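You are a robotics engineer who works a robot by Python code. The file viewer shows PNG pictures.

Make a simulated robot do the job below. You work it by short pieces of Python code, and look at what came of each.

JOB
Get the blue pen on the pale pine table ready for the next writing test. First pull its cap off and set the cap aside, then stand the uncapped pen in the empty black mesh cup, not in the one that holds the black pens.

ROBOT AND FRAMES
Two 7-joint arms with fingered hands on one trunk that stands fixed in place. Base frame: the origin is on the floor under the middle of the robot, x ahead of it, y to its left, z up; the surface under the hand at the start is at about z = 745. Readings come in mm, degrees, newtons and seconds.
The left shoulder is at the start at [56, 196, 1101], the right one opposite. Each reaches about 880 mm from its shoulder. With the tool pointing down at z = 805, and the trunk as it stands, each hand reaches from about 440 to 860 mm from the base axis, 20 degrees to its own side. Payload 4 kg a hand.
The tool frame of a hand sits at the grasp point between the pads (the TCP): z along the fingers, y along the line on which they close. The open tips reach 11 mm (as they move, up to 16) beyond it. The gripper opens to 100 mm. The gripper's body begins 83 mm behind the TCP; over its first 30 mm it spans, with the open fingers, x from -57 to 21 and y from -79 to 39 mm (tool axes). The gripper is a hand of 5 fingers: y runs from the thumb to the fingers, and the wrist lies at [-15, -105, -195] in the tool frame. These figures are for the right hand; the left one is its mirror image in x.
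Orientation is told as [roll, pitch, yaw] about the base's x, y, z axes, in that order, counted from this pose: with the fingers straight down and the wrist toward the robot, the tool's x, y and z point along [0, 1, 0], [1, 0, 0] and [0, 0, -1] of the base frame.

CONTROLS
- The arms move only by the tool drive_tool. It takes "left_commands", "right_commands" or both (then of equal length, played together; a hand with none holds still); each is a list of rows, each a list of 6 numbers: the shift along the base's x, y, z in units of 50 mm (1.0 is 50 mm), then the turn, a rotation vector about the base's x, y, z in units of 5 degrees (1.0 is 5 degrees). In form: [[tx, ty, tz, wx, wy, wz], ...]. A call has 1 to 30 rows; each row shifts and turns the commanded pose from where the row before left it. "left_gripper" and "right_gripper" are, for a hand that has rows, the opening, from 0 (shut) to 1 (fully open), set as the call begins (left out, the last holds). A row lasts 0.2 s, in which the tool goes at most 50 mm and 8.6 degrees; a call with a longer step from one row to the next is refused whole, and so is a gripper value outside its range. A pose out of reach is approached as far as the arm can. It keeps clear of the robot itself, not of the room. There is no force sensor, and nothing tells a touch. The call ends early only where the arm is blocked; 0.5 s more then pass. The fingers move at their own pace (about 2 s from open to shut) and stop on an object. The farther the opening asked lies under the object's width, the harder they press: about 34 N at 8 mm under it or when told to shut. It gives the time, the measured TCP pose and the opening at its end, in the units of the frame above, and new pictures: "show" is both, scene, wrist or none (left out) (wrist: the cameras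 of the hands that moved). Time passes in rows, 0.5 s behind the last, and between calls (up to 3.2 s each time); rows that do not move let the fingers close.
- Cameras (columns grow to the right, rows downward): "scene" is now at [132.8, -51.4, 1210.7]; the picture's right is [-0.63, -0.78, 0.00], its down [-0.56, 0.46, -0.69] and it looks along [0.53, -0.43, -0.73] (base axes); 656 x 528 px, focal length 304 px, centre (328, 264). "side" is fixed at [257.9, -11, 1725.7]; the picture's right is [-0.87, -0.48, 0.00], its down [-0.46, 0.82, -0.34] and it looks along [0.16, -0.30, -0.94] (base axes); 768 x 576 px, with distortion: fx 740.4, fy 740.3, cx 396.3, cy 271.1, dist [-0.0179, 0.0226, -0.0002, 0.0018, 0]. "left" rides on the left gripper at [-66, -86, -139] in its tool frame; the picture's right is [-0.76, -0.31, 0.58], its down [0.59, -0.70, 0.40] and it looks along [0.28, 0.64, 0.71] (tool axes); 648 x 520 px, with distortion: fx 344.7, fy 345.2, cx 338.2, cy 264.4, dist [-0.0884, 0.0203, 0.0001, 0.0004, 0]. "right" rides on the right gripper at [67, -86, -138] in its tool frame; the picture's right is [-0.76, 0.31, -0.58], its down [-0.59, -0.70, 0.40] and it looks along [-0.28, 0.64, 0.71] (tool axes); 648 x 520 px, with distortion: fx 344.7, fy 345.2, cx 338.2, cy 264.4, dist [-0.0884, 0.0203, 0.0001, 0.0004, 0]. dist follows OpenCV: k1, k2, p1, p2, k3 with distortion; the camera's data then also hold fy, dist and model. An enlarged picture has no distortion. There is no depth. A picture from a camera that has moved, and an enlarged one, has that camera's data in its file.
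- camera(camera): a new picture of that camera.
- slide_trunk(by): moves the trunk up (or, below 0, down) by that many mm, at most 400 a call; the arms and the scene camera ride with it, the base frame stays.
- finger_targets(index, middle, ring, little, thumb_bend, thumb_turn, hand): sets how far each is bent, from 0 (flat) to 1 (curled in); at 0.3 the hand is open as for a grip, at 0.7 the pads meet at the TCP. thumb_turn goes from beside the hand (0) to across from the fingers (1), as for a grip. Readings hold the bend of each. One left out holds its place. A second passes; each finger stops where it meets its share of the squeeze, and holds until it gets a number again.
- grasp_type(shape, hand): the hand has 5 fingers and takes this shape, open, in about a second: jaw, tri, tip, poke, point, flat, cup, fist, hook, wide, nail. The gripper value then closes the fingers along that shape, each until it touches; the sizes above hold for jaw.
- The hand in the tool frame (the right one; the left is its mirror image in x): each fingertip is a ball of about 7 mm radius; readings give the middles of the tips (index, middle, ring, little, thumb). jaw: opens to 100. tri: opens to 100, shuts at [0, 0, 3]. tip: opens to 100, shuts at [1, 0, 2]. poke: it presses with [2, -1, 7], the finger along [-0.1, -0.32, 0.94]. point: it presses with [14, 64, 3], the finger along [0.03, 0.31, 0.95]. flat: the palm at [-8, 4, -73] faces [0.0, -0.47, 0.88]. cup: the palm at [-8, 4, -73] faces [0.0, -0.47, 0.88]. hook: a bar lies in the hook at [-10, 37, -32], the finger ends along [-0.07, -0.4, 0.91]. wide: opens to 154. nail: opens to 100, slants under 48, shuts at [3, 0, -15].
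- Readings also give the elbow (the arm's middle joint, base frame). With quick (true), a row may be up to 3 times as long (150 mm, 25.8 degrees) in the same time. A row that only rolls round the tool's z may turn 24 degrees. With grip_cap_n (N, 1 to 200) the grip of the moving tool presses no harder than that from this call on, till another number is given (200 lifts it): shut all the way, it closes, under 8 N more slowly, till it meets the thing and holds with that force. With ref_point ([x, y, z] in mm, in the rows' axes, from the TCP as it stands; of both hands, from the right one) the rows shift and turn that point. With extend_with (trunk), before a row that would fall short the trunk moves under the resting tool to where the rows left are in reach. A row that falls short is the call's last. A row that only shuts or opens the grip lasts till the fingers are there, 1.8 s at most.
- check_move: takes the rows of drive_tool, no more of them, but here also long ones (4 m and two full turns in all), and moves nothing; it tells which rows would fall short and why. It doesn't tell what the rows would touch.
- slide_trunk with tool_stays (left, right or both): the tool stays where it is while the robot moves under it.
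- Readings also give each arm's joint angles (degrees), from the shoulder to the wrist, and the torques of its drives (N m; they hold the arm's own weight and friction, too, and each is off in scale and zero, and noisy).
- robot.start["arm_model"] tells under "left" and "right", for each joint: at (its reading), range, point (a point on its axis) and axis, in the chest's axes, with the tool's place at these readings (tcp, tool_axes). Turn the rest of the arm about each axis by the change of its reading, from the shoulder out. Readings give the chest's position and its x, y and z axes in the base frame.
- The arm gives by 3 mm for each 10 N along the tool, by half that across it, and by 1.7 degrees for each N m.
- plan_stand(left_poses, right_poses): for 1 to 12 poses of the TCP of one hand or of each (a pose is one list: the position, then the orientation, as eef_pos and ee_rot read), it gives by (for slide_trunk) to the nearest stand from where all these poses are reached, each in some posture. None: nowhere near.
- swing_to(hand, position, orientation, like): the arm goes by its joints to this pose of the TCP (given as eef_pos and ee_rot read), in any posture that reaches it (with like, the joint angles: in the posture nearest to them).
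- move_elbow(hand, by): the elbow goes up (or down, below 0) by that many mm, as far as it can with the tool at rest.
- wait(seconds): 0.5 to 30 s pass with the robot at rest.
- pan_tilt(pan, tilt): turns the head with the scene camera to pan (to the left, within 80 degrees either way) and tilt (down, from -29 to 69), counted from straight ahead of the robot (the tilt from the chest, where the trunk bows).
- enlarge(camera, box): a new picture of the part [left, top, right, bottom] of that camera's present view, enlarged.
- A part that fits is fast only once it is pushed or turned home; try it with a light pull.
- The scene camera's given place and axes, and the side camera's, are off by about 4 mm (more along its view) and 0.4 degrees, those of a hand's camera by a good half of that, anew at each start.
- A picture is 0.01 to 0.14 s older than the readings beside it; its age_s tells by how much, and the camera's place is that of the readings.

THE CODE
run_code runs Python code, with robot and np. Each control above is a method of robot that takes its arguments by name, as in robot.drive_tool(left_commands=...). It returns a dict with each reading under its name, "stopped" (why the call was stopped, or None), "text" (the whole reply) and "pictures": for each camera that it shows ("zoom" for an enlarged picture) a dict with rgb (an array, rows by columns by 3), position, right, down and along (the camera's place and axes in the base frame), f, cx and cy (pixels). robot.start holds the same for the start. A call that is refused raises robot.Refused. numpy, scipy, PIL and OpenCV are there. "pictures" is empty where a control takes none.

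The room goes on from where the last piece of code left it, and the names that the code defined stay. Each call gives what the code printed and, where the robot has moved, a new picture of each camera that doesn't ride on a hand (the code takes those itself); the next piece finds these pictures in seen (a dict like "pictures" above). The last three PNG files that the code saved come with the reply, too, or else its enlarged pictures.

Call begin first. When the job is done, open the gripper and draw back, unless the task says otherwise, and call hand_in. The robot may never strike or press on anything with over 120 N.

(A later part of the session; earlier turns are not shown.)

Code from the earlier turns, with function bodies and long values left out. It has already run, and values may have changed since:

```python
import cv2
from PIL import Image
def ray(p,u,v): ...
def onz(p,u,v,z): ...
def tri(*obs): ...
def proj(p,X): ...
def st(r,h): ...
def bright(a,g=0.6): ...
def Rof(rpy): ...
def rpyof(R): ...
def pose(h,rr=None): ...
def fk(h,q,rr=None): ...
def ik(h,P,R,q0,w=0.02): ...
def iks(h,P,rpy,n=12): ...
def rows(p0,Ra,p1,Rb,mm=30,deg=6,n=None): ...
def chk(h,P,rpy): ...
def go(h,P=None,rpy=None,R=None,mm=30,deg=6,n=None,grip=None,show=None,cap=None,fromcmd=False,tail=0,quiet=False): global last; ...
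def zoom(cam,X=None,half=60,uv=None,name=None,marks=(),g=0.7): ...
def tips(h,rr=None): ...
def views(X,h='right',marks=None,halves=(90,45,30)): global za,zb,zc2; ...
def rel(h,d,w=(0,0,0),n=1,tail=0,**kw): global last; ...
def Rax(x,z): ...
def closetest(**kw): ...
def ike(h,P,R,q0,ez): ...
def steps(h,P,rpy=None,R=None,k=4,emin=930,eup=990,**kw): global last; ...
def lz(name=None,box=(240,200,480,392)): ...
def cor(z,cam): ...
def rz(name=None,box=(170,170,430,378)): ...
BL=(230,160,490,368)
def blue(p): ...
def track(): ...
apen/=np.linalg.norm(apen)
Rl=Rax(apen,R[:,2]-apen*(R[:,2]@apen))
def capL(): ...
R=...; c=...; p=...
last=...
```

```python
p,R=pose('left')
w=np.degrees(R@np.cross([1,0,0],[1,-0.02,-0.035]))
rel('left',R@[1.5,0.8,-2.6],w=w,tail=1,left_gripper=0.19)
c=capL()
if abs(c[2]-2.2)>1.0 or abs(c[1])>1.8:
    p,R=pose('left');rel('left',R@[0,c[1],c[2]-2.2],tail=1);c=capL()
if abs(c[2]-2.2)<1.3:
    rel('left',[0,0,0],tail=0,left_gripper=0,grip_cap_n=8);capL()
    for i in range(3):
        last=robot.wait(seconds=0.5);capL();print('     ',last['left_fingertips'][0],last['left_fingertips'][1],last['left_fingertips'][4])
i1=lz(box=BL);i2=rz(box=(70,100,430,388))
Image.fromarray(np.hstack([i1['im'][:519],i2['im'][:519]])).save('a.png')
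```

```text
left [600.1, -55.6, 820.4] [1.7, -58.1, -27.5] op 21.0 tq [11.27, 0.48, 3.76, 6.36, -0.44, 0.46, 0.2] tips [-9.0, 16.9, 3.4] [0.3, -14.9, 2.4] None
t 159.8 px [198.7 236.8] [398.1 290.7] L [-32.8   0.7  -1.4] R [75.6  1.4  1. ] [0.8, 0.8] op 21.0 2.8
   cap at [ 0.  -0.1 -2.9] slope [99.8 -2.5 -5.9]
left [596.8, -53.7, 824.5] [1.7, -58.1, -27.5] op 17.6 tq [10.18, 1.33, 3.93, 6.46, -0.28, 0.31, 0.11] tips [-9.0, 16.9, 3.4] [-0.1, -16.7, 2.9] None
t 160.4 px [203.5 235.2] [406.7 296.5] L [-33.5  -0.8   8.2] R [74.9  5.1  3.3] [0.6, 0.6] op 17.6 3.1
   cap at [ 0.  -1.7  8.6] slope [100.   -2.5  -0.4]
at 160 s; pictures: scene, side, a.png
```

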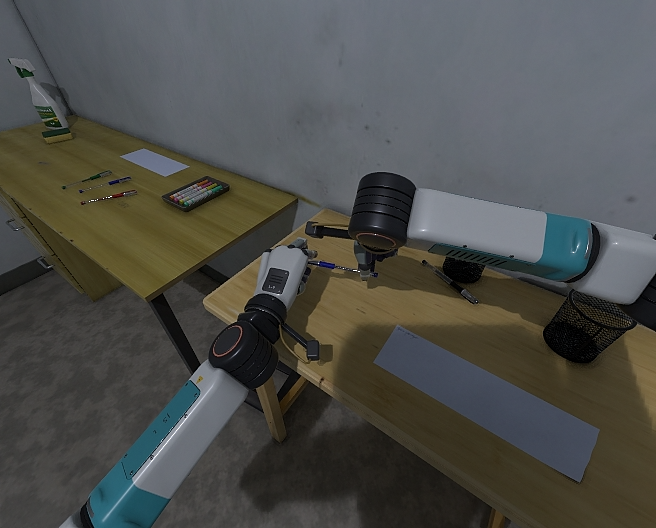

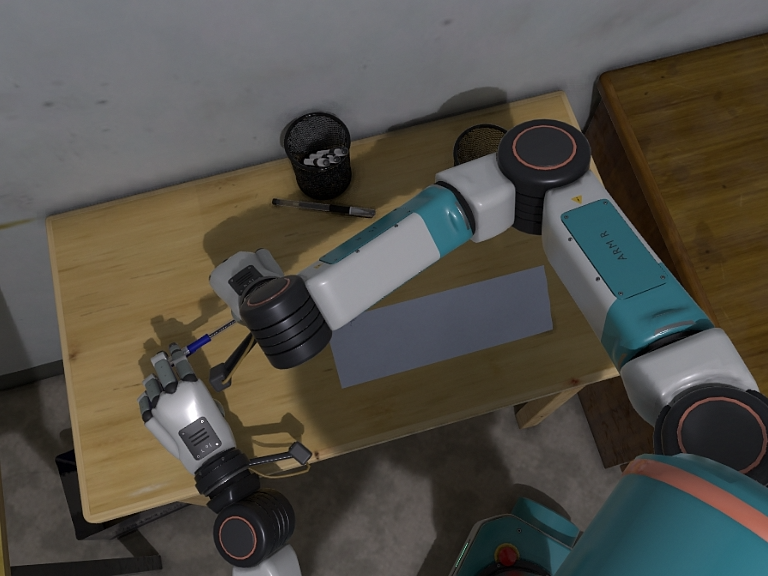

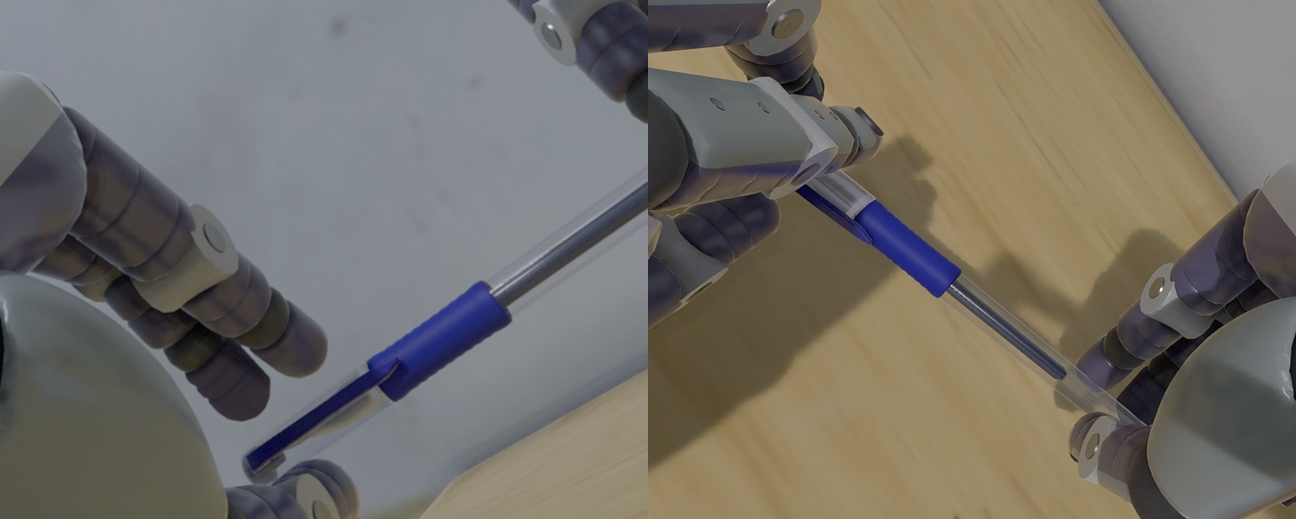

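```python
p,R=pose('left');rel('left',R@[0,-1,4],left_gripper=0.22)
rel('right',[0,0,0],right_gripper=0,grip_cap_n=8)
for i in range(8):
    last=robot.wait(seconds=0.5);capL();print('     ',last['right_fingertips'][0],last['right_fingertips'][1],last['right_fingertips'][4])
```

```text
left [598.4, -54.1, 820.3] [1.7, -58.1, -27.5] op 20.6 tq [9.92, 0.49, 3.96, 6.13, -0.5, 0.5, 0.17] tips [-8.9, 18.0, 4.0] [0.1, -18.7, 2.6] None
right [556.7, -156.4, 822.0] [0.2, 0.3, -21.5] op 2.8 tq [14.05, 2.53, 5.75, 2.0, -0.6, 0.11, 0.06] tips [7.7, 8.8, 3.1] [0.5, -10.6, 3.1] None
t 162.2 px [202.3 237.2] [403.4 291.4] L [-34.    1.3   3.1] R [74.6  3.7  2.9] [0.7, 0.7] op 20.7 3.4
   cap at [0.  0.3 2.8] slope [99.9 -3.  -2.2]
      [7.7, 8.8, 3.1] [-10.2, 7.3, 4.0] [-0.9, -10.9, 2.8]
t 162.7 px [201.1 237.9] [403.1 291.6] L [-34.    1.    2.5] R [74.7  3.   2.9] [0.7, 0.7] op 20.7 3.1
   cap at [ 0.  -0.2  2. ] slope [99.9 -3.5 -2.9]
      [7.7, 8.8, 3.1] [-9.3, 7.1, 3.2] [-0.9, -10.9, 2.8]
t 163.2 px [201.1 237.9] [403.1 291.6] L [-34.    1.1   2.4] R [74.7  3.   2.9] [0.7, 0.7] op 20.7 3.1
   cap at [ 0.  -0.1  1.9] slope [99.9 -3.5 -3. ]
      [7.7, 8.8, 3.1] [-9.3, 7.1, 3.2] [-0.9, -10.9, 2.8]
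t 163.7 px [201.  237.9] [403.  291.6] L [-34.    1.1   2.4] R [74.8  3.   2.9] [0.7, 0.7] op 20.7 3.1
   cap at [ 0.  -0.1  1.9] slope [99.9 -3.5 -3. ]
      [7.7, 8.8, 3.1] [-9.3, 7.1, 3.2] [-0.9, -10.9, 2.8]
t 164.2 px [201.1 237.8] [403.1 291.6] L [-34.    1.1   2.5] R [74.7  2.9  2.9] [0.7, 0.7] op 20.7 3.1
   cap at [ 0.  -0.1  1.9] slope [99.9 -3.5 -3. ]
      [7.7, 8.8, 3.1] [-9.3, 7.1, 3.2] [-0.9, -10.9, 2.8]
t 164.7 px [201.3 237. ] [403.4 291.7] L [-33.9   1.3   3. ] R [74.8  3.6  3. ] [0.8, 0.8] op 20.7 3.3
   cap at [0.  0.2 2.7] slope [99.9 -3.2 -2.2]
      [7.7, 8.8, 3.1] [-9.3, 7.1, 3.2] [0.2, -11.1, 3.7]
t 165.2 px [201.3 237. ] [403.7 291.5] L [-34.    1.3   3. ] R [74.7  3.6  3. ] [0.9, 0.9] op 20.7 3.3
   cap at [0.  0.2 2.7] slope [99.9 -3.2 -2.2]
      [7.7, 8.8, 3.1] [-9.3, 7.1, 3.2] [0.2, -11.1, 3.7]
t 165.7 px [201.3 237. ] [403.6 291.5] L [-33.9   1.3   3. ] R [74.8  3.6  3. ] [0.9, 0.9] op 20.7 3.3
   cap at [0.  0.2 2.7] slope [99.9 -3.2 -2.2]
      [7.7, 8.8, 3.1] [-9.3, 7.1, 3.2] [0.2, -11.1, 3.7]
at 166 s; pictures: scene, side
```

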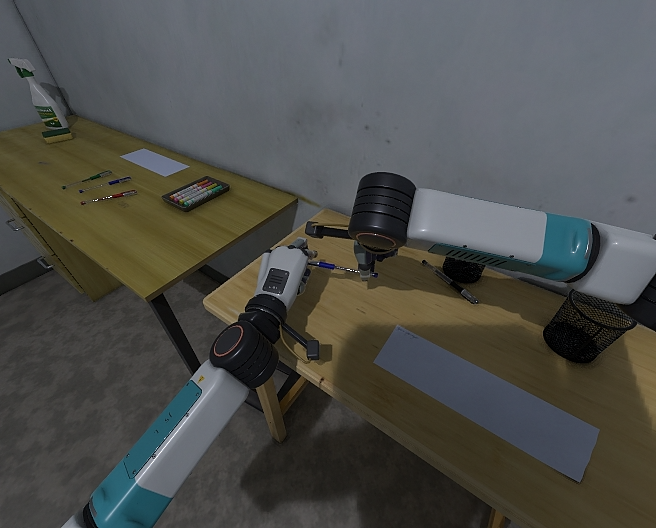

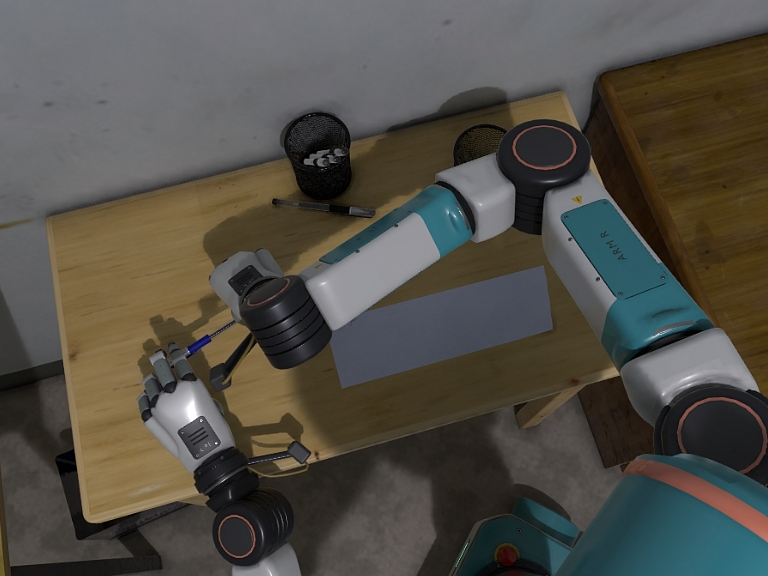

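```python
rel('left',[0,0,0],tail=0,left_gripper=0,grip_cap_n=8);capL()
for i in range(3):
    last=robot.wait(seconds=0.5);capL();print('     ',last['left_fingertips'][0],last['left_fingertips'][1],last['left_fingertips'][4])
i1=lz(box=BL);i2=rz(box=(70,100,430,388))
Image.fromarray(np.hstack([i1['im'][:519],i2['im'][:519]])).save('a.png')
print(last['left_joint torques'],last['right_joint torques'])
```

```text
left [598.5, -54.1, 820.4] [1.7, -58.1, -27.5] op 7.0 tq [10.33, 1.14, 3.48, 6.49, -0.41, 0.43, 0.15] tips [-8.1, 10.7, 2.8] [-0.1, -11.4, 2.9] None
t 166.8 px [200.8 238.6] [405.8 294.5] L [-34.1  -0.2   4.1] R [74.7  3.7  4.8] [0.8, 0.8] op 7.0 3.3
   cap at [ 0.  -1.9  4.3] slope [99.9 -5.1 -0.9]
t 167.3 px [201.  237.8] [405.8 294.1] L [-33.9   0.2   4.3] R [74.8  4.   4.7] [0.9, 0.9] op 5.9 3.3
   cap at [ 0.  -1.4  4.6] slope [99.9 -4.8 -0.6]
      [-7.6, 9.0, 3.5] [8.1, 9.1, 4.0] [-0.6, -11.0, 2.6]
t 167.9 px [201.3 237.9] [406.3 293.9] L [-34.2   0.2   4.5] R [74.7  4.2  4.7] [0.9, 0.9] op 5.6 3.3
   cap at [ 0.  -1.4  4.9] slope [99.9 -4.6 -0.4]
      [-7.6, 9.0, 3.5] [8.1, 9.1, 4.0] [-0.6, -11.0, 2.6]
t 168.4 px [201.1 237.8] [406.4 293.9] L [-34.2   0.2   4.4] R [74.7  4.1  4.7] [1.0, 1.0] op 5.6 3.3
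   cap at [ 0.  -1.4  4.7] slope [99.9 -4.7 -0.5]
      [-7.6, 9.0, 3.5] [8.1, 9.1, 4.0] [-0.6, -11.0, 2.6]
[10.34, 0.57, 3.29, 6.5, -0.4, 0.51, 0.13] [13.59, 2.12, 5.93, 2.28, -0.58, 0.17, 0.11]
at 168 s; pictures: scene, side, a.png
```

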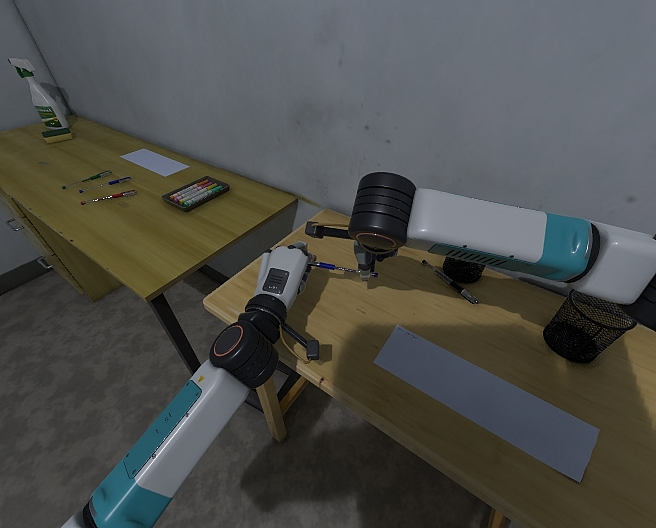

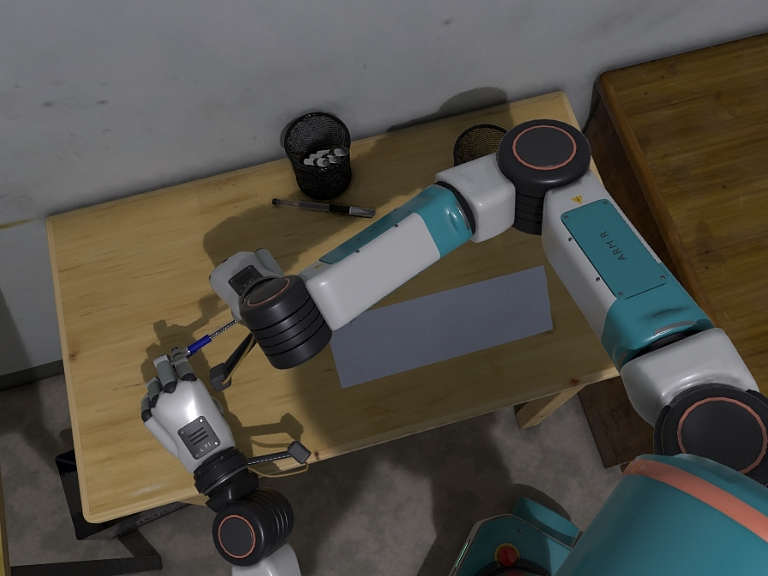

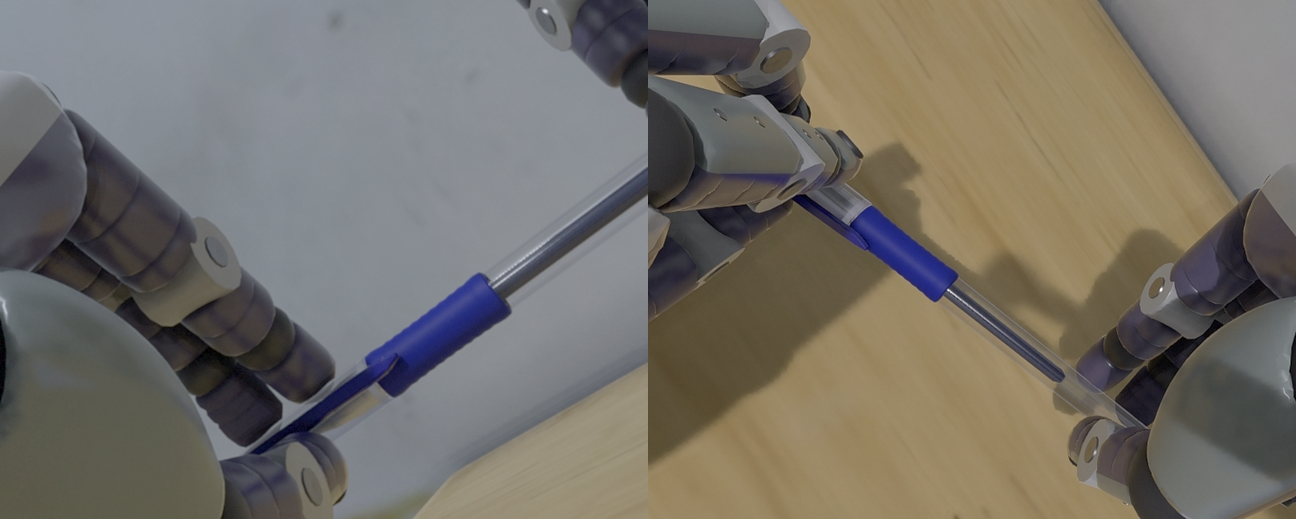

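```python
rel('left',[0,0,0],tail=0,left_gripper=0.19);c=capL()
last=robot.wait(seconds=0.5);c=capL()
for k in range(3):
    if abs(c[2]-0.9)<0.8 and abs(c[1])<1.5: break
    p,R=pose('left');rel('left',R@[0,c[1]*0.8,(c[2]-0.9)*0.8],tail=1);c=capL()
if abs(c[2]-0.9)<1.0:
    rel('left',[0,0,0],tail=0,left_gripper=0,grip_cap_n=8);capL()
    for i in range(2):
        last=robot.wait(seconds=0.5);capL();print('     ',last['left_fingertips'][0],last['left_fingertips'][1],last['left_fingertips'][4])
i1=lz(box=BL);i2=rz(box=(70,100,430,388))
Image.fromarray(np.hstack([i1['im'][:519],i2['im'][:519]])).save('a.png')
```

```text
left [598.5, -54.2, 820.3] [1.7, -58.1, -27.5] op 18.8 tq [10.37, 1.05, 3.09, 6.48, -0.47, 0.33, 0.14] tips [-8.0, 15.5, 4.2] [0.2, -18.5, 3.0] None
t 170.0 px [202.4 234.4] [401.6 291.3] L [-33.2   2.3   3.4] R [75.3  4.6  2.3] [0.7, 0.7] op 18.8 3.3
   cap at [0.  1.7 3.4] slope [100.   -1.8  -1.6]
t 170.5 px [202.4 234.4] [402.  291.2] L [-33.3   2.2   3.6] R [75.2  4.7  2.4] [0.7, 0.7] op 18.8 3.3
   cap at [0.  1.6 3.6] slope [100.   -1.8  -1.5]
left [600.9, -55.6, 821.8] [1.7, -58.1, -27.5] op 18.8 tq [10.6, 0.65, 3.33, 6.41, -0.34, 0.42, 0.12] tips [-8.0, 15.5, 4.2] [0.2, -18.5, 3.0] None
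t 171.0 px [202.5 234.5] [401.6 292.8] L [-33.9  -0.3   2. ] R [74.5  4.6  2.4] [1.5, 1.5] op 18.8 3.3
   cap at [ 0.  -0.9  2. ] slope [100.   -1.8  -1.6]
left [600.3, -56.2, 820.7] [1.7, -58.1, -27.5] op 18.8 tq [10.65, 0.2, 3.93, 6.73, -0.46, 0.5, 0.18] tips [-8.0, 15.5, 4.2] [0.2, -18.5, 3.0] None
t 171.5 px [202.7 234.6] [397.9 291. ] L [-32.9   0.6   2. ] R [74.7  4.8  2.6] [1.1, 1.1] op 18.8 3.3
   cap at [ 0.  -0.   2.1] slope [100.   -1.9  -1.1]
left [600.6, -56.1, 820.2] [1.7, -58.1, -27.5] op 18.8 tq [10.87, 0.23, 3.47, 6.61, -0.41, 0.41, 0.11] tips [-8.0, 15.5, 4.2] [0.2, -18.5, 3.0] None
t 172.2 px [202.6 234.5] [397.2 290.3] L [-33.1   1.3   0.6] R [74.6  4.3  1.8] [1.2, 1.2] op 18.8 3.3
   cap at [0.  0.9 0.3] slope [100.   -1.4  -2.2]
left [600.7, -56.2, 820.3] [1.7, -58.1, -27.5] op 10.6 tq [10.66, 1.08, 3.44, 6.72, -0.43, 0.4, 0.18] tips [-8.5, 11.2, 3.0] [-0.3, -11.2, 2.8] None
t 173.3 px [200.9 237.6] [398.8 291.6] L [-33.5  -0.2  -0.2] R [74.3  2.9  2.6] [1.2, 1.2] op 10.6 3.4
   cap at [ 0.  -1.3 -0.8] slope [99.9 -3.2 -3.2]
t 173.8 px [201.  237.9] [397.9 290.8] L [-33.7  -0.   -0.8] R [74.3  2.5  2.2] [1.1, 1.1] op 10.5 3.4
   cap at [ 0.  -1.  -1.7] slope [99.9 -3.  -4.1]
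      [-7.8, 10.1, 3.2] [7.7, 9.4, 3.9] [0.4, -10.1, 2.0]
t 174.3 px [200.6 237.8] [398.1 290.6] L [-33.7  -0.   -0.9] R [74.3  2.2  2.2] [1.3, 1.3] op 10.5 3.4
   cap at [ 0.  -1.  -1.8] slope [99.9 -3.  -4.2]
      [-7.8, 10.1, 3.2] [7.7, 9.4, 3.9] [0.4, -10.1, 2.0]
at 174 s; pictures: scene, side, a.png
```

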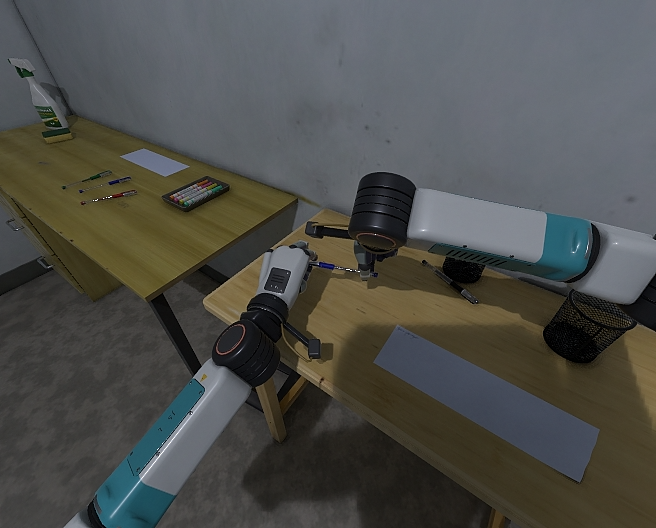

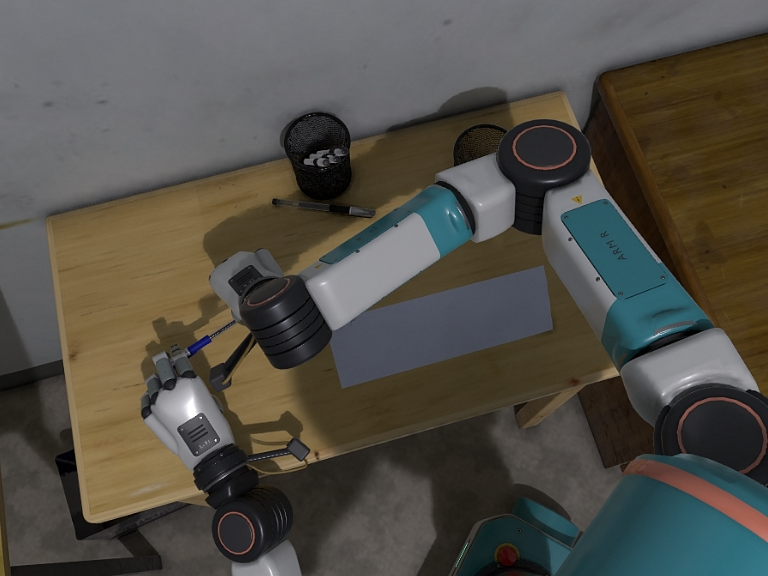

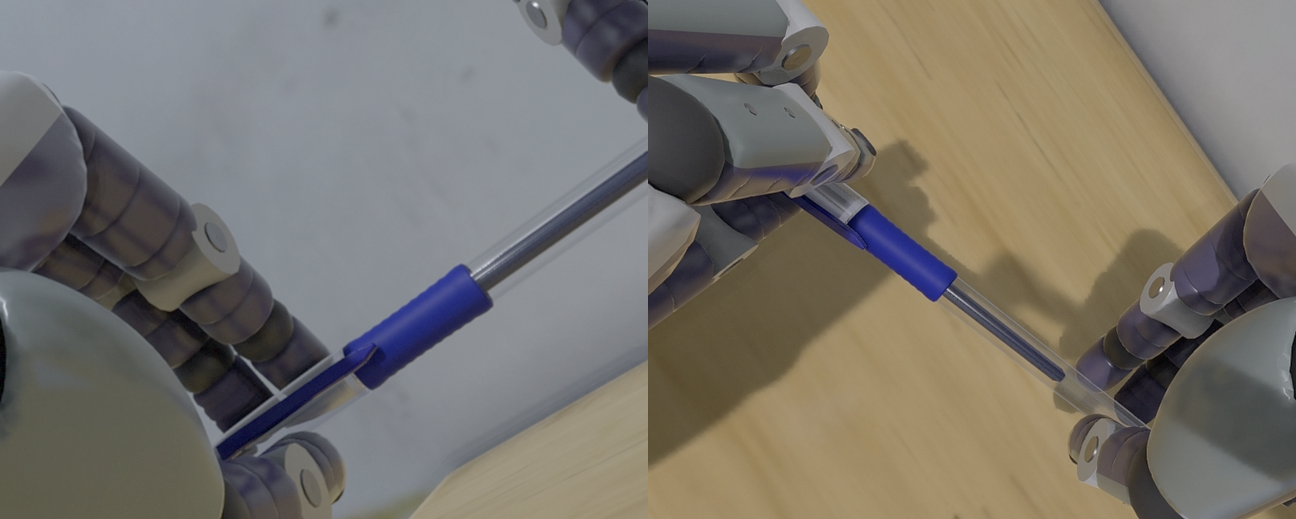

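```python
rel('left',[0,0,0],tail=0,left_gripper=0.19);c=capL()
last=robot.wait(seconds=0.5);c=capL()
def px():
    b=robot.camera(camera='left')['pictures']['left'];return blue(b)[0]
for k in range(5):
    u=px()
    # two camera readings: take z from the tracker, and the left picture as a check
    ez=0.5*(c[2]-1.7)+0.5*(u[0]-400.4)*0.55
    print('ez',ez,'ey',c[1]+0.3)
    if abs(ez)<0.45 and abs(c[1]+0.3)<1.2: break
    p,R=pose('left');rel('left',R@[0,(c[1]+0.3)*0.7,ez*0.8],tail=1);c=capL()
if abs(ez)<0.6:
    rel('left',[0,0,0],tail=0,left_gripper=0,grip_cap_n=8);capL()
    for i in range(2):
        last=robot.wait(seconds=0.5);capL();print('     ',last['left_fingertips'][0],last['left_fingertips'][1],last['left_fingertips'][4])
i1=lz(box=BL);i2=rz(box=(70,100,430,388))
Image.fromarray(np.hstack([i1['im'][:519],i2['im'][:519]])).save('a.png')
```

```text
left [600.6, -56.1, 820.3] [1.7, -58.1, -27.5] op 18.9 tq [10.69, 0.86, 3.81, 6.22, -0.41, 0.33, 0.11] tips [-8.7, 17.0, 4.6] [-0.2, -16.9, 2.3] None
t 175.8 px [201.6 236.2] [398.4 290.8] L [-33.4   0.5   0.4] R [74.5  3.4  2.4] [1.3, 1.3] op 18.9 3.7
   cap at [ 0.  -0.4 -0. ] slope [99.9 -2.5 -2.7]
t 176.3 px [201.6 236.2] [398.2 291. ] L [-33.4   0.5   0.3] R [74.5  3.4  2.4] [1.2, 1.2] op 19.6 3.7
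   cap at [ 0.  -0.3 -0.1] slope [99.9 -2.3 -2.7]
ez -1.525559291009933 ey 0.018128659045288487
left [600.0, -56.0, 820.9] [1.7, -58.1, -27.5] op 19.6 tq [10.38, 0.83, 3.71, 6.62, -0.39, 0.37, 0.11] tips [-8.7, 17.0, 4.6] [-0.2, -16.9, 2.3] None
t 176.8 px [201.8 236.2] [399.4 291.7] L [-33.6   0.2   1.5] R [74.   3.7  2.7] [1.7, 1.7] op 19.6 3.7
   cap at [ 0.  -0.7  1.3] slope [99.9 -2.5 -2.1]
ez -0.4581954013473071 ey -0.3713324176681749
left [599.9, -56.2, 820.8] [1.7, -58.1, -27.5] op 19.6 tq [10.33, 1.37, 3.31, 6.96, -0.31, 0.37, 0.12] tips [-8.7, 17.0, 4.6] [-0.2, -16.9, 2.3] None
t 177.5 px [201.8 236.2] [399.6 292.7] L [-33.2  -0.    1.9] R [74.2  4.   3.2] [1.5, 1.5] op 19.6 3.7
   cap at [ 0.  -0.9  1.9] slope [99.9 -2.8 -1.5]
ez -0.12291727927020571 ey -0.6415596686123795
left [599.9, -56.2, 820.7] [1.7, -58.1, -27.5] op 10.7 tq [10.75, 0.07, 3.56, 6.51, -0.41, 0.32, 0.14] tips [-8.7, 9.9, 3.2] [-0.2, -14.7, 2.8] None
t 178.6 px [200.  239.2] [401.8 295. ] L [-33.5  -1.8   2.1] R [74.   3.2  4.9] [1.6, 1.6] op 10.7 3.7
   cap at [ 0.  -3.6  2.1] slope [99.9 -5.3 -1.3]
t 179.1 px [200.9 237.9] [397.9 291.4] L [-33.4  -0.1   0.3] R [74.1  2.8  2.5] [1.4, 1.4] op 10.4 3.3
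   cap at [ 0.  -1.1 -0.4] slope [99.9 -3.2 -3.5]
      [-7.6, 11.9, 3.6] [7.3, 10.5, 3.7] [-0.1, -9.6, 2.1]
t 179.6 px [200.1 238.1] [398.1 291.6] L [-33.2  -0.3   0.1] R [74.2  2.5  2.6] [1.5, 1.5] op 10.3 3.3
   cap at [ 0.  -1.5 -0.7] slope [99.9 -3.7 -3.8]
      [-8.1, 11.3, 3.0] [8.7, 8.6, 3.6] [-0.3, -10.7, 1.2]
at 180 s; pictures: scene, side, a.png
```

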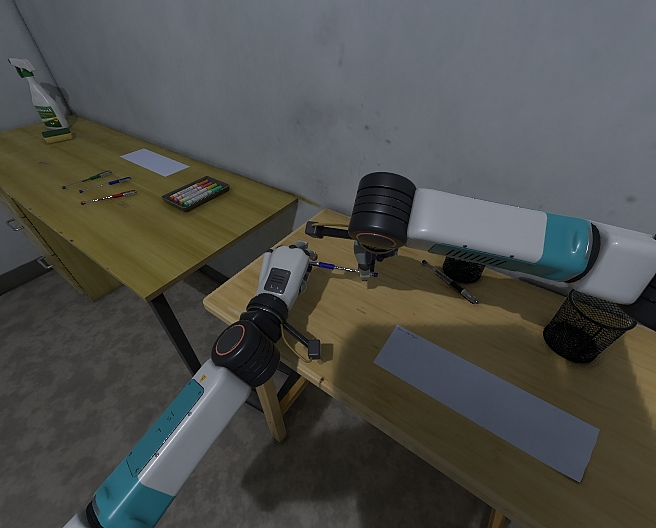

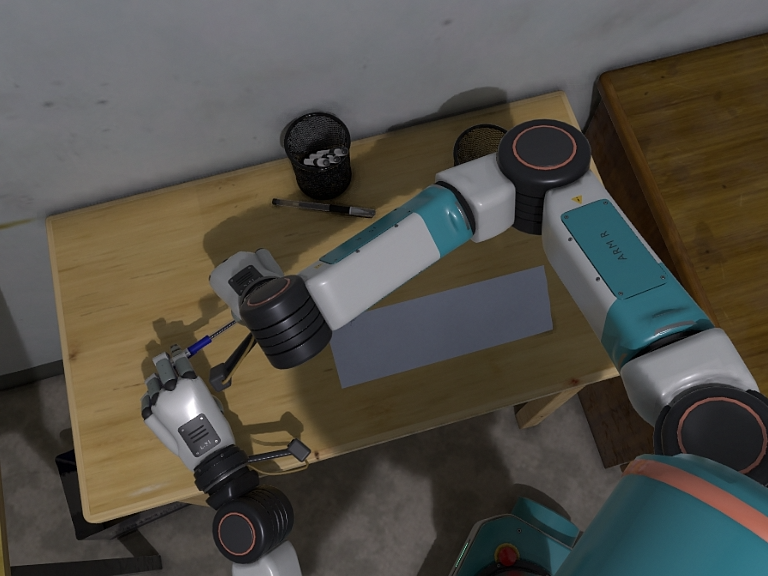

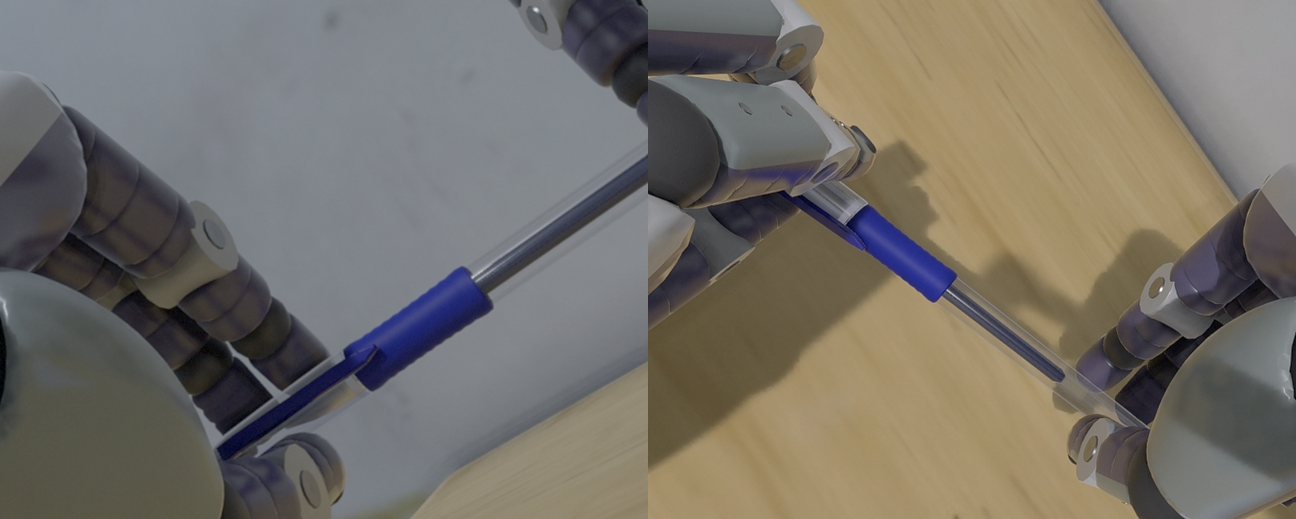

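```python
p,R=pose('left');pr,Rr=pose('right')
ax=(p+R@[0,-1,0])-(pr+Rr@[0,-1,3]);ax/=np.linalg.norm(ax);print(ax*100)
ims=[]
for k in range(3):
    rel('left',ax*2.5,tail=0);track()
    print('     L',last['left_fingertips'][0],last['left_fingertips'][1],last['left_fingertips'][4],'R',last['right_fingertips'][0],last['right_fingertips'][1],last['right_fingertips'][4],last['right_joint torques'])
    i1=lz(box=BL);i2=rz(box=(70,100,430,388));ims.append(np.hstack([i1['im'][:519],i2['im'][:519]]))
Image.fromarray(np.vstack(ims[1:])).save('a.png')
```

```text
[40.  91.7  0.6]
left [602.2, -54.5, 821.1] [1.7, -58.1, -27.8] op 10.3 tq [10.94, 1.22, 4.67, 6.33, -0.56, 0.21, 0.08] tips [-8.1, 11.3, 3.0] [-0.3, -10.7, 1.2] None
t 180.3 px [200.1 236.5] [399.4 290.8] L [-34.9  -0.4  -1.3] R [74.8  2.5  1.7] [1.4, 1.4] op 10.3 3.2
     L [-8.1, 11.3, 3.0] [8.7, 8.6, 3.6] [-0.3, -10.7, 1.2] R [9.3, 8.6, 2.7] [-9.9, 7.7, 3.5] [0.2, -11.1, 3.7] [13.62, 2.89, 5.48, 1.67, -0.55, -0.32, 0.04]
left [602.4, -52.2, 821.4] [1.5, -58.0, -27.5] op 8.9 tq [10.54, 1.27, 3.15, 6.77, -0.33, 0.47, 0.17] tips [-8.1, 8.9, 2.4] [-1.1, -5.1, 0.4] None
t 181.0 px [197.3 241.4] [399.8 278. ] L [-38.2   0.5  -7.9] R [74.5 -3.5 -3.2] [0.8, 0.8] op 8.9 2.5
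     L [-8.1, 8.9, 2.4] [8.4, 4.2, 0.6] [-1.1, -5.1, 0.4] R [7.5, 8.1, 3.3] [-9.9, 7.7, 3.5] [0.2, -11.1, 3.7] [13.41, 2.97, 5.97, 1.76, -0.69, 0.07, 0.15]
left [604.9, -51.6, 820.9] [1.5, -58.0, -27.5] op 5.5 tq [10.77, 1.74, 4.23, 6.48, -0.44, 0.2, 0.06] tips [-7.9, 10.0, 3.2] [-2.1, -4.0, 0.0] None
t 181.7 px [197.3 241.3] [403.  275.1] L [-40.8  -0.3  -8.8] R [73.4 -2.8 -2.2] [2.0, 2.0] op 5.5 2.3
     L [-7.9, 10.0, 3.2] [9.2, 3.7, 2.4] [-2.1, -4.0, 0.0] R [8.9, 9.1, 3.0] [-9.9, 7.7, 3.5] [-1.3, -11.2, 2.3] [13.78, 2.38, 5.89, 1.52, -0.66, -0.14, 0.04]
at 182 s; pictures: scene, side, a.png
```

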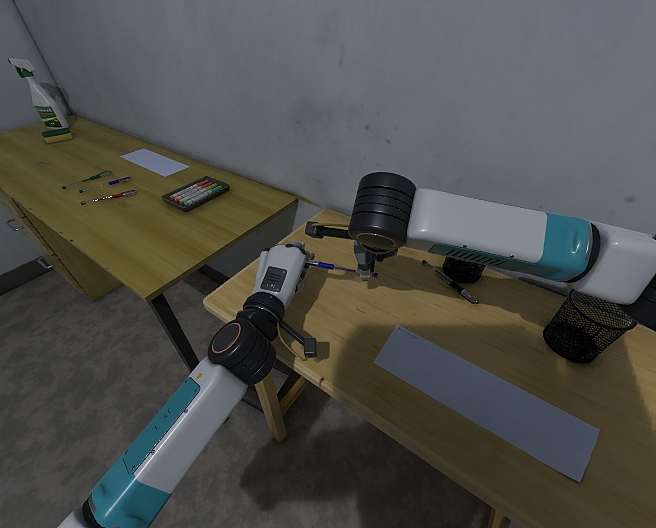

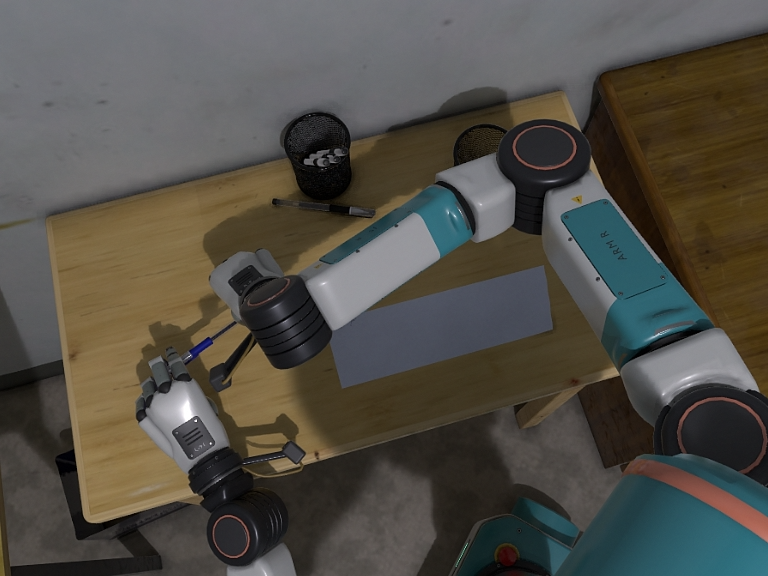

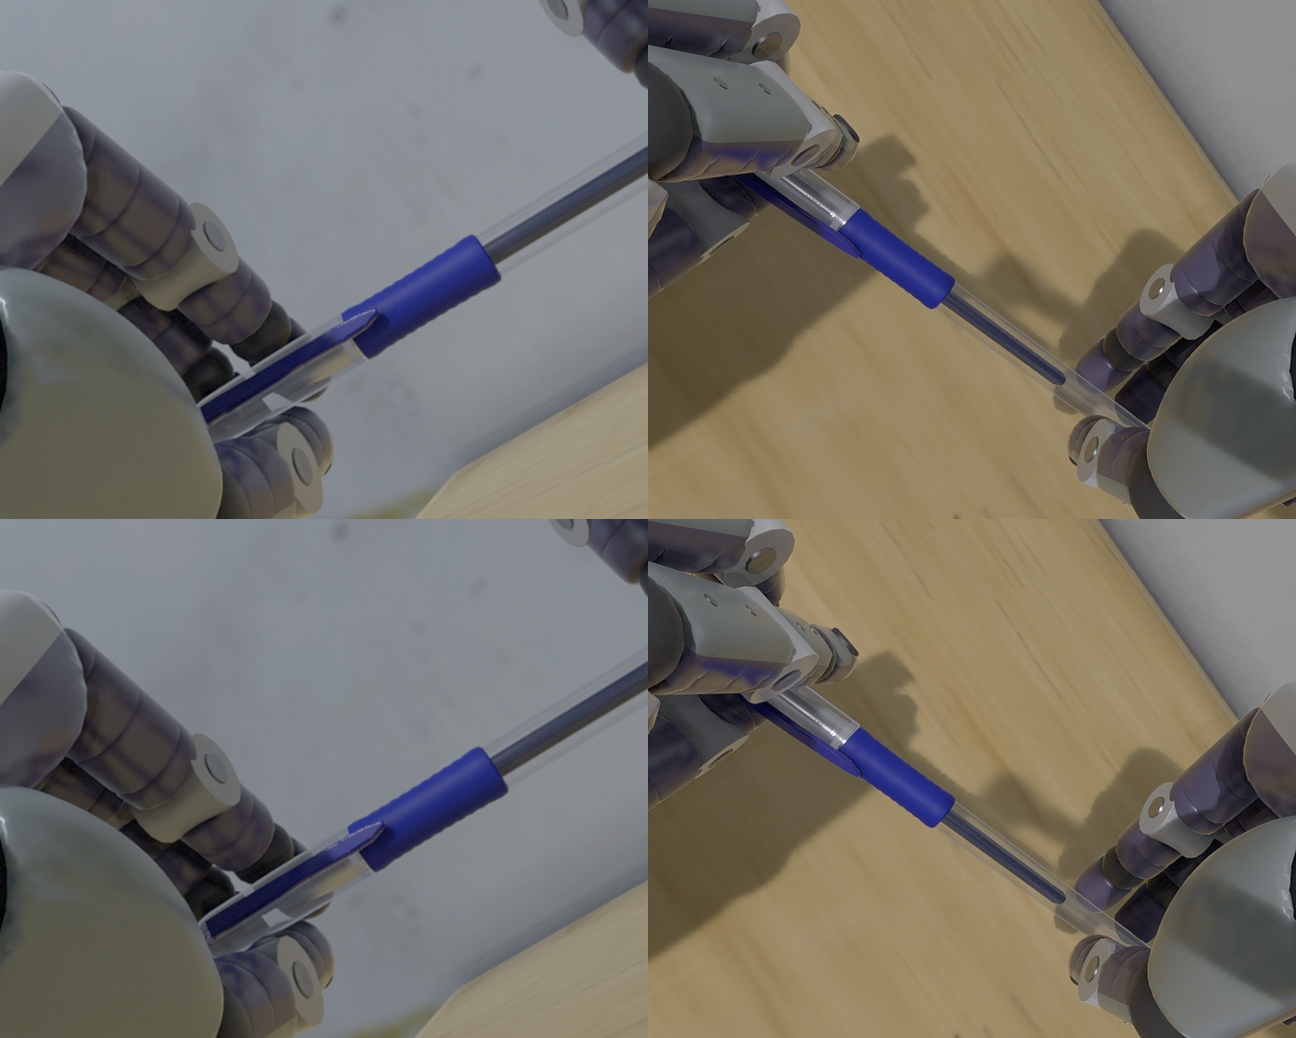

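```python
rel('left',[0,0,0],tail=0,left_gripper=0.2);c=capL()
rel('left',-ax*7.5,n=2,tail=1);c=capL()
last=robot.wait(seconds=1);c=capL()
st(last,'right')
i1=lz(box=BL);i2=rz(box=(70,100,430,388))
Image.fromarray(np.hstack([i1['im'][:519],i2['im'][:519]])).save('a.png')
```

```text
left [604.9, -51.3, 821.1] [1.5, -58.0, -27.5] op 19.8 tq [11.52, 0.62, 3.57, 6.48, -0.4, 0.4, 0.15] tips [-8.9, 17.1, 4.2] [0.1, -17.0, 2.8] None
t 183.4 px [207.6 230.5] [413.7 285.6] L [-40.1   0.3   5.1] R [73.5  9.3  4.2] [1.9, 1.9] op 19.8 3.7
   cap at [0.  0.1 7.4] slope [99.9 -0.6  4.5]
left [600.4, -57.1, 820.9] [1.5, -58.0, -27.5] op 20.2 tq [11.35, 0.69, 3.87, 6.35, -0.47, 0.38, 0.11] tips [-8.9, 17.1, 4.2] [-0.4, -16.8, 3.6] None
t 184.1 px [208.2 230.8] [401.5 293.7] L [-32.5   1.5   6. ] R [73.9  9.1  3.8] [1.3, 1.3] op 20.2 3.8
   cap at [0.  1.4 7.8] slope [99.9 -0.3  4.1]
t 185.1 px [205.5 233.5] [400.  291.7] L [-33.    1.    2.7] R [73.9  6.1  2.4] [1.4, 1.4] op 20.2 3.1
   cap at [0.  0.7 3.2] slope [100.   -0.8  -0.2]
right t 185.1 pos [556.7, -156.5, 822.0] rot [0.2, 0.2, -21.5] open 3.1 stopped None
   tips [[9.2, 9.7, 3.1], [-10.6, 6.8, 3.7], [-23.3, -20.2, -55.1], [-32.2, -16.6, -62.5], [0.2, -11.1, 3.5]] bend [0.68, 0.7, 1.0, 1.0, 0.69, 1.0]
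at 185 s; pictures: scene, side, a.png
```

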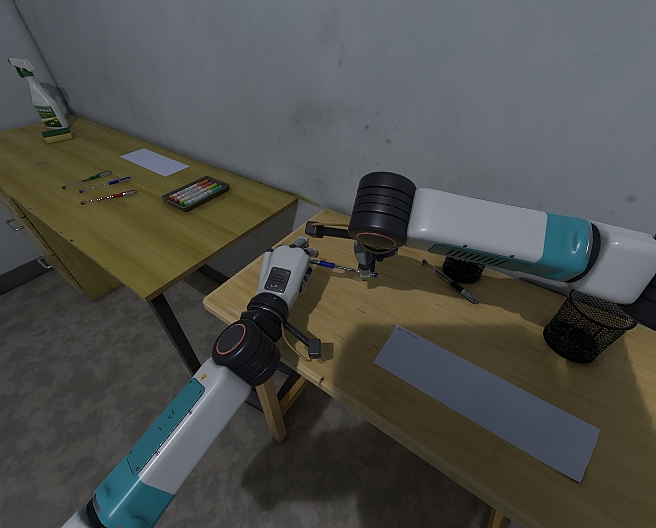

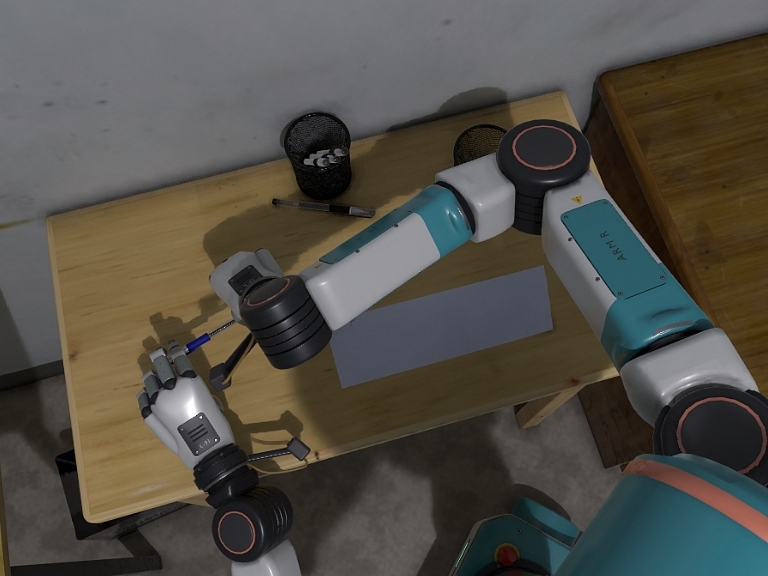

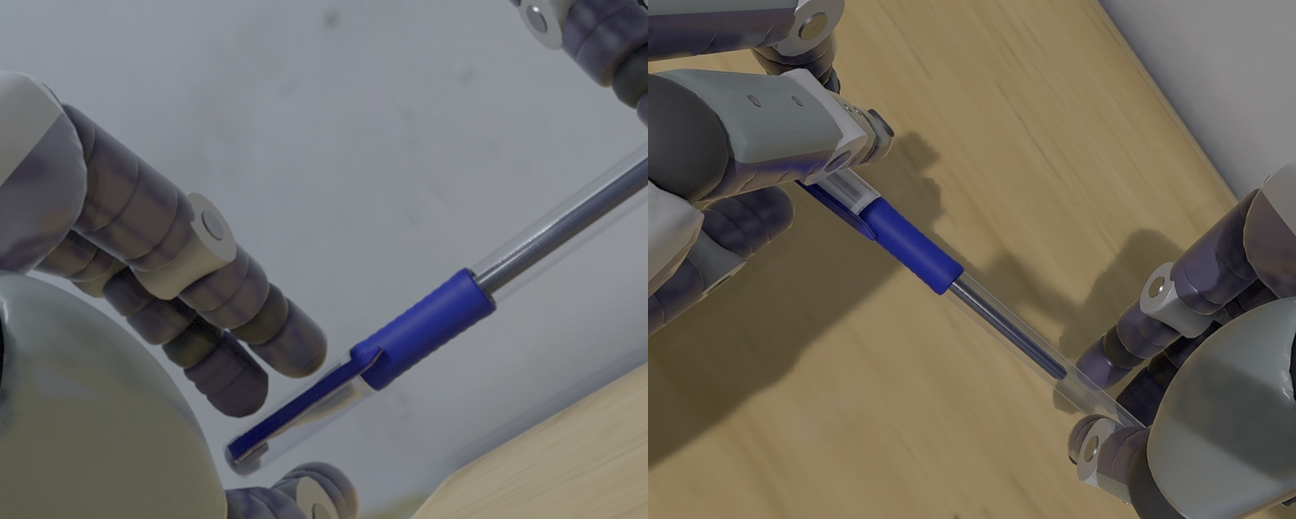

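```python
def settle(n=8):
    global last
    u0=px()
    for i in range(n):
        last=robot.wait(seconds=0.7);u=px()
        if np.linalg.norm(u-u0)<0.35: break
        u0=u
    return capL()
def seat(zt=3.2,ut=402.3,force=8):
    global last
    c=settle()
    for k in range(6):
        u=px();ez=0.5*(c[2]-zt)+0.5*(u[0]-ut)*0.55
        print('ez %.2f ey %.2f'%(ez,c[1]))
        if abs(ez)<0.45 and abs(c[1])<1.2: break
        p,R=pose('left');rel('left',R@[0,c[1]*0.7,ez*0.8],tail=1);c=capL()
    if abs(ez)<0.6:
        rel('left',[0,0,0],tail=0,left_gripper=0,grip_cap_n=force);capL()
        for i in range(2):
            last=robot.wait(seconds=0.5);capL();print('     ',last['left_fingertips'][0],last['left_fingertips'][1],last['left_fingertips'][4])
def both(name='a.png'):
    i1=lz(box=BL);i2=rz(box=(70,100,430,388));im=np.hstack([i1['im'][:519],i2['im'][:519]])
    if name: Image.fromarray(im).save(name)
    return im
seat();both();
```

```text
t 185.8 px [205.7 233.6] [399.8 291.8] L [-32.9   0.9   2.8] R [73.8  6.2  2.5] [1.3, 1.3] op 20.2 3.1
   cap at [0.  0.6 3.3] slope [100.   -0.8  -0. ]
ez -0.63 ey 0.62
left [600.2, -56.9, 821.6] [1.5, -58.0, -27.5] op 20.2 tq [10.18, 0.93, 3.59, 6.52, -0.39, 0.45, 0.17] tips [-8.9, 17.1, 4.2] [-0.4, -16.8, 3.6] None
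t 186.3 px [205.6 233.5] [400.4 292.9] L [-32.9   0.9   2.7] R [73.8  5.8  1.8] [1.3, 1.3] op 20.2 3.1
   cap at [0.  0.8 2.9] slope [100.   -0.3  -0.9]
ez -0.66 ey 0.80
left [601.6, -55.9, 821.0] [1.5, -58.0, -27.5] op 20.2 tq [11.39, 1.37, 3.49, 6.74, -0.38, 0.33, 0.18] tips [-8.9, 17.1, 4.2] [-0.4, -16.8, 3.6] None
t 186.8 px [205.4 233.4] [402.4 292. ] L [-34.2   0.5   2.5] R [74.   6.2  2.7] [1.3, 1.3] op 20.2 3.1
   cap at [0.  0.2 3.1] slope [100.   -1.    0.1]
ez -0.06 ey 0.16
left [601.6, -55.9, 821.2] [1.5, -58.0, -27.5] op 11.6 tq [10.86, 1.37, 3.36, 6.7, -0.4, 0.38, 0.15] tips [-8.1, 12.5, 3.2] [-0.5, -13.0, 2.9] None
t 187.9 px [204.5 234.7] [404.5 294.1] L [-34.4  -0.7   3.3] R [73.9  6.2  4. ] [1.4, 1.4] op 11.6 3.1
   cap at [ 0.  -1.6  4.2] slope [100.   -2.4   1. ]
t 188.4 px [204.7 234.5] [404.2 294. ] L [-34.3  -0.6   3.3] R [73.9  6.3  3.8] [1.3, 1.3] op 11.2 3.1
   cap at [ 0.  -1.3  4.1] slope [100.   -2.2   1. ]
      [-8.7, 12.6, 3.5] [8.5, 12.3, 4.6] [-0.5, -13.0, 2.9]
t 188.9 px [204.7 234.8] [404.4 294.7] L [-34.2  -0.8   3.6] R [74.   6.3  4.2] [1.3, 1.3] op 9.8 3.1
   cap at [ 0.  -1.7  4.5] slope [100.   -2.6   1.3]
      [-8.8, 12.7, 2.7] [8.7, 11.2, 4.2] [-0.5, -13.0, 2.9]
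at 189 s; pictures: scene, side, a.png
```

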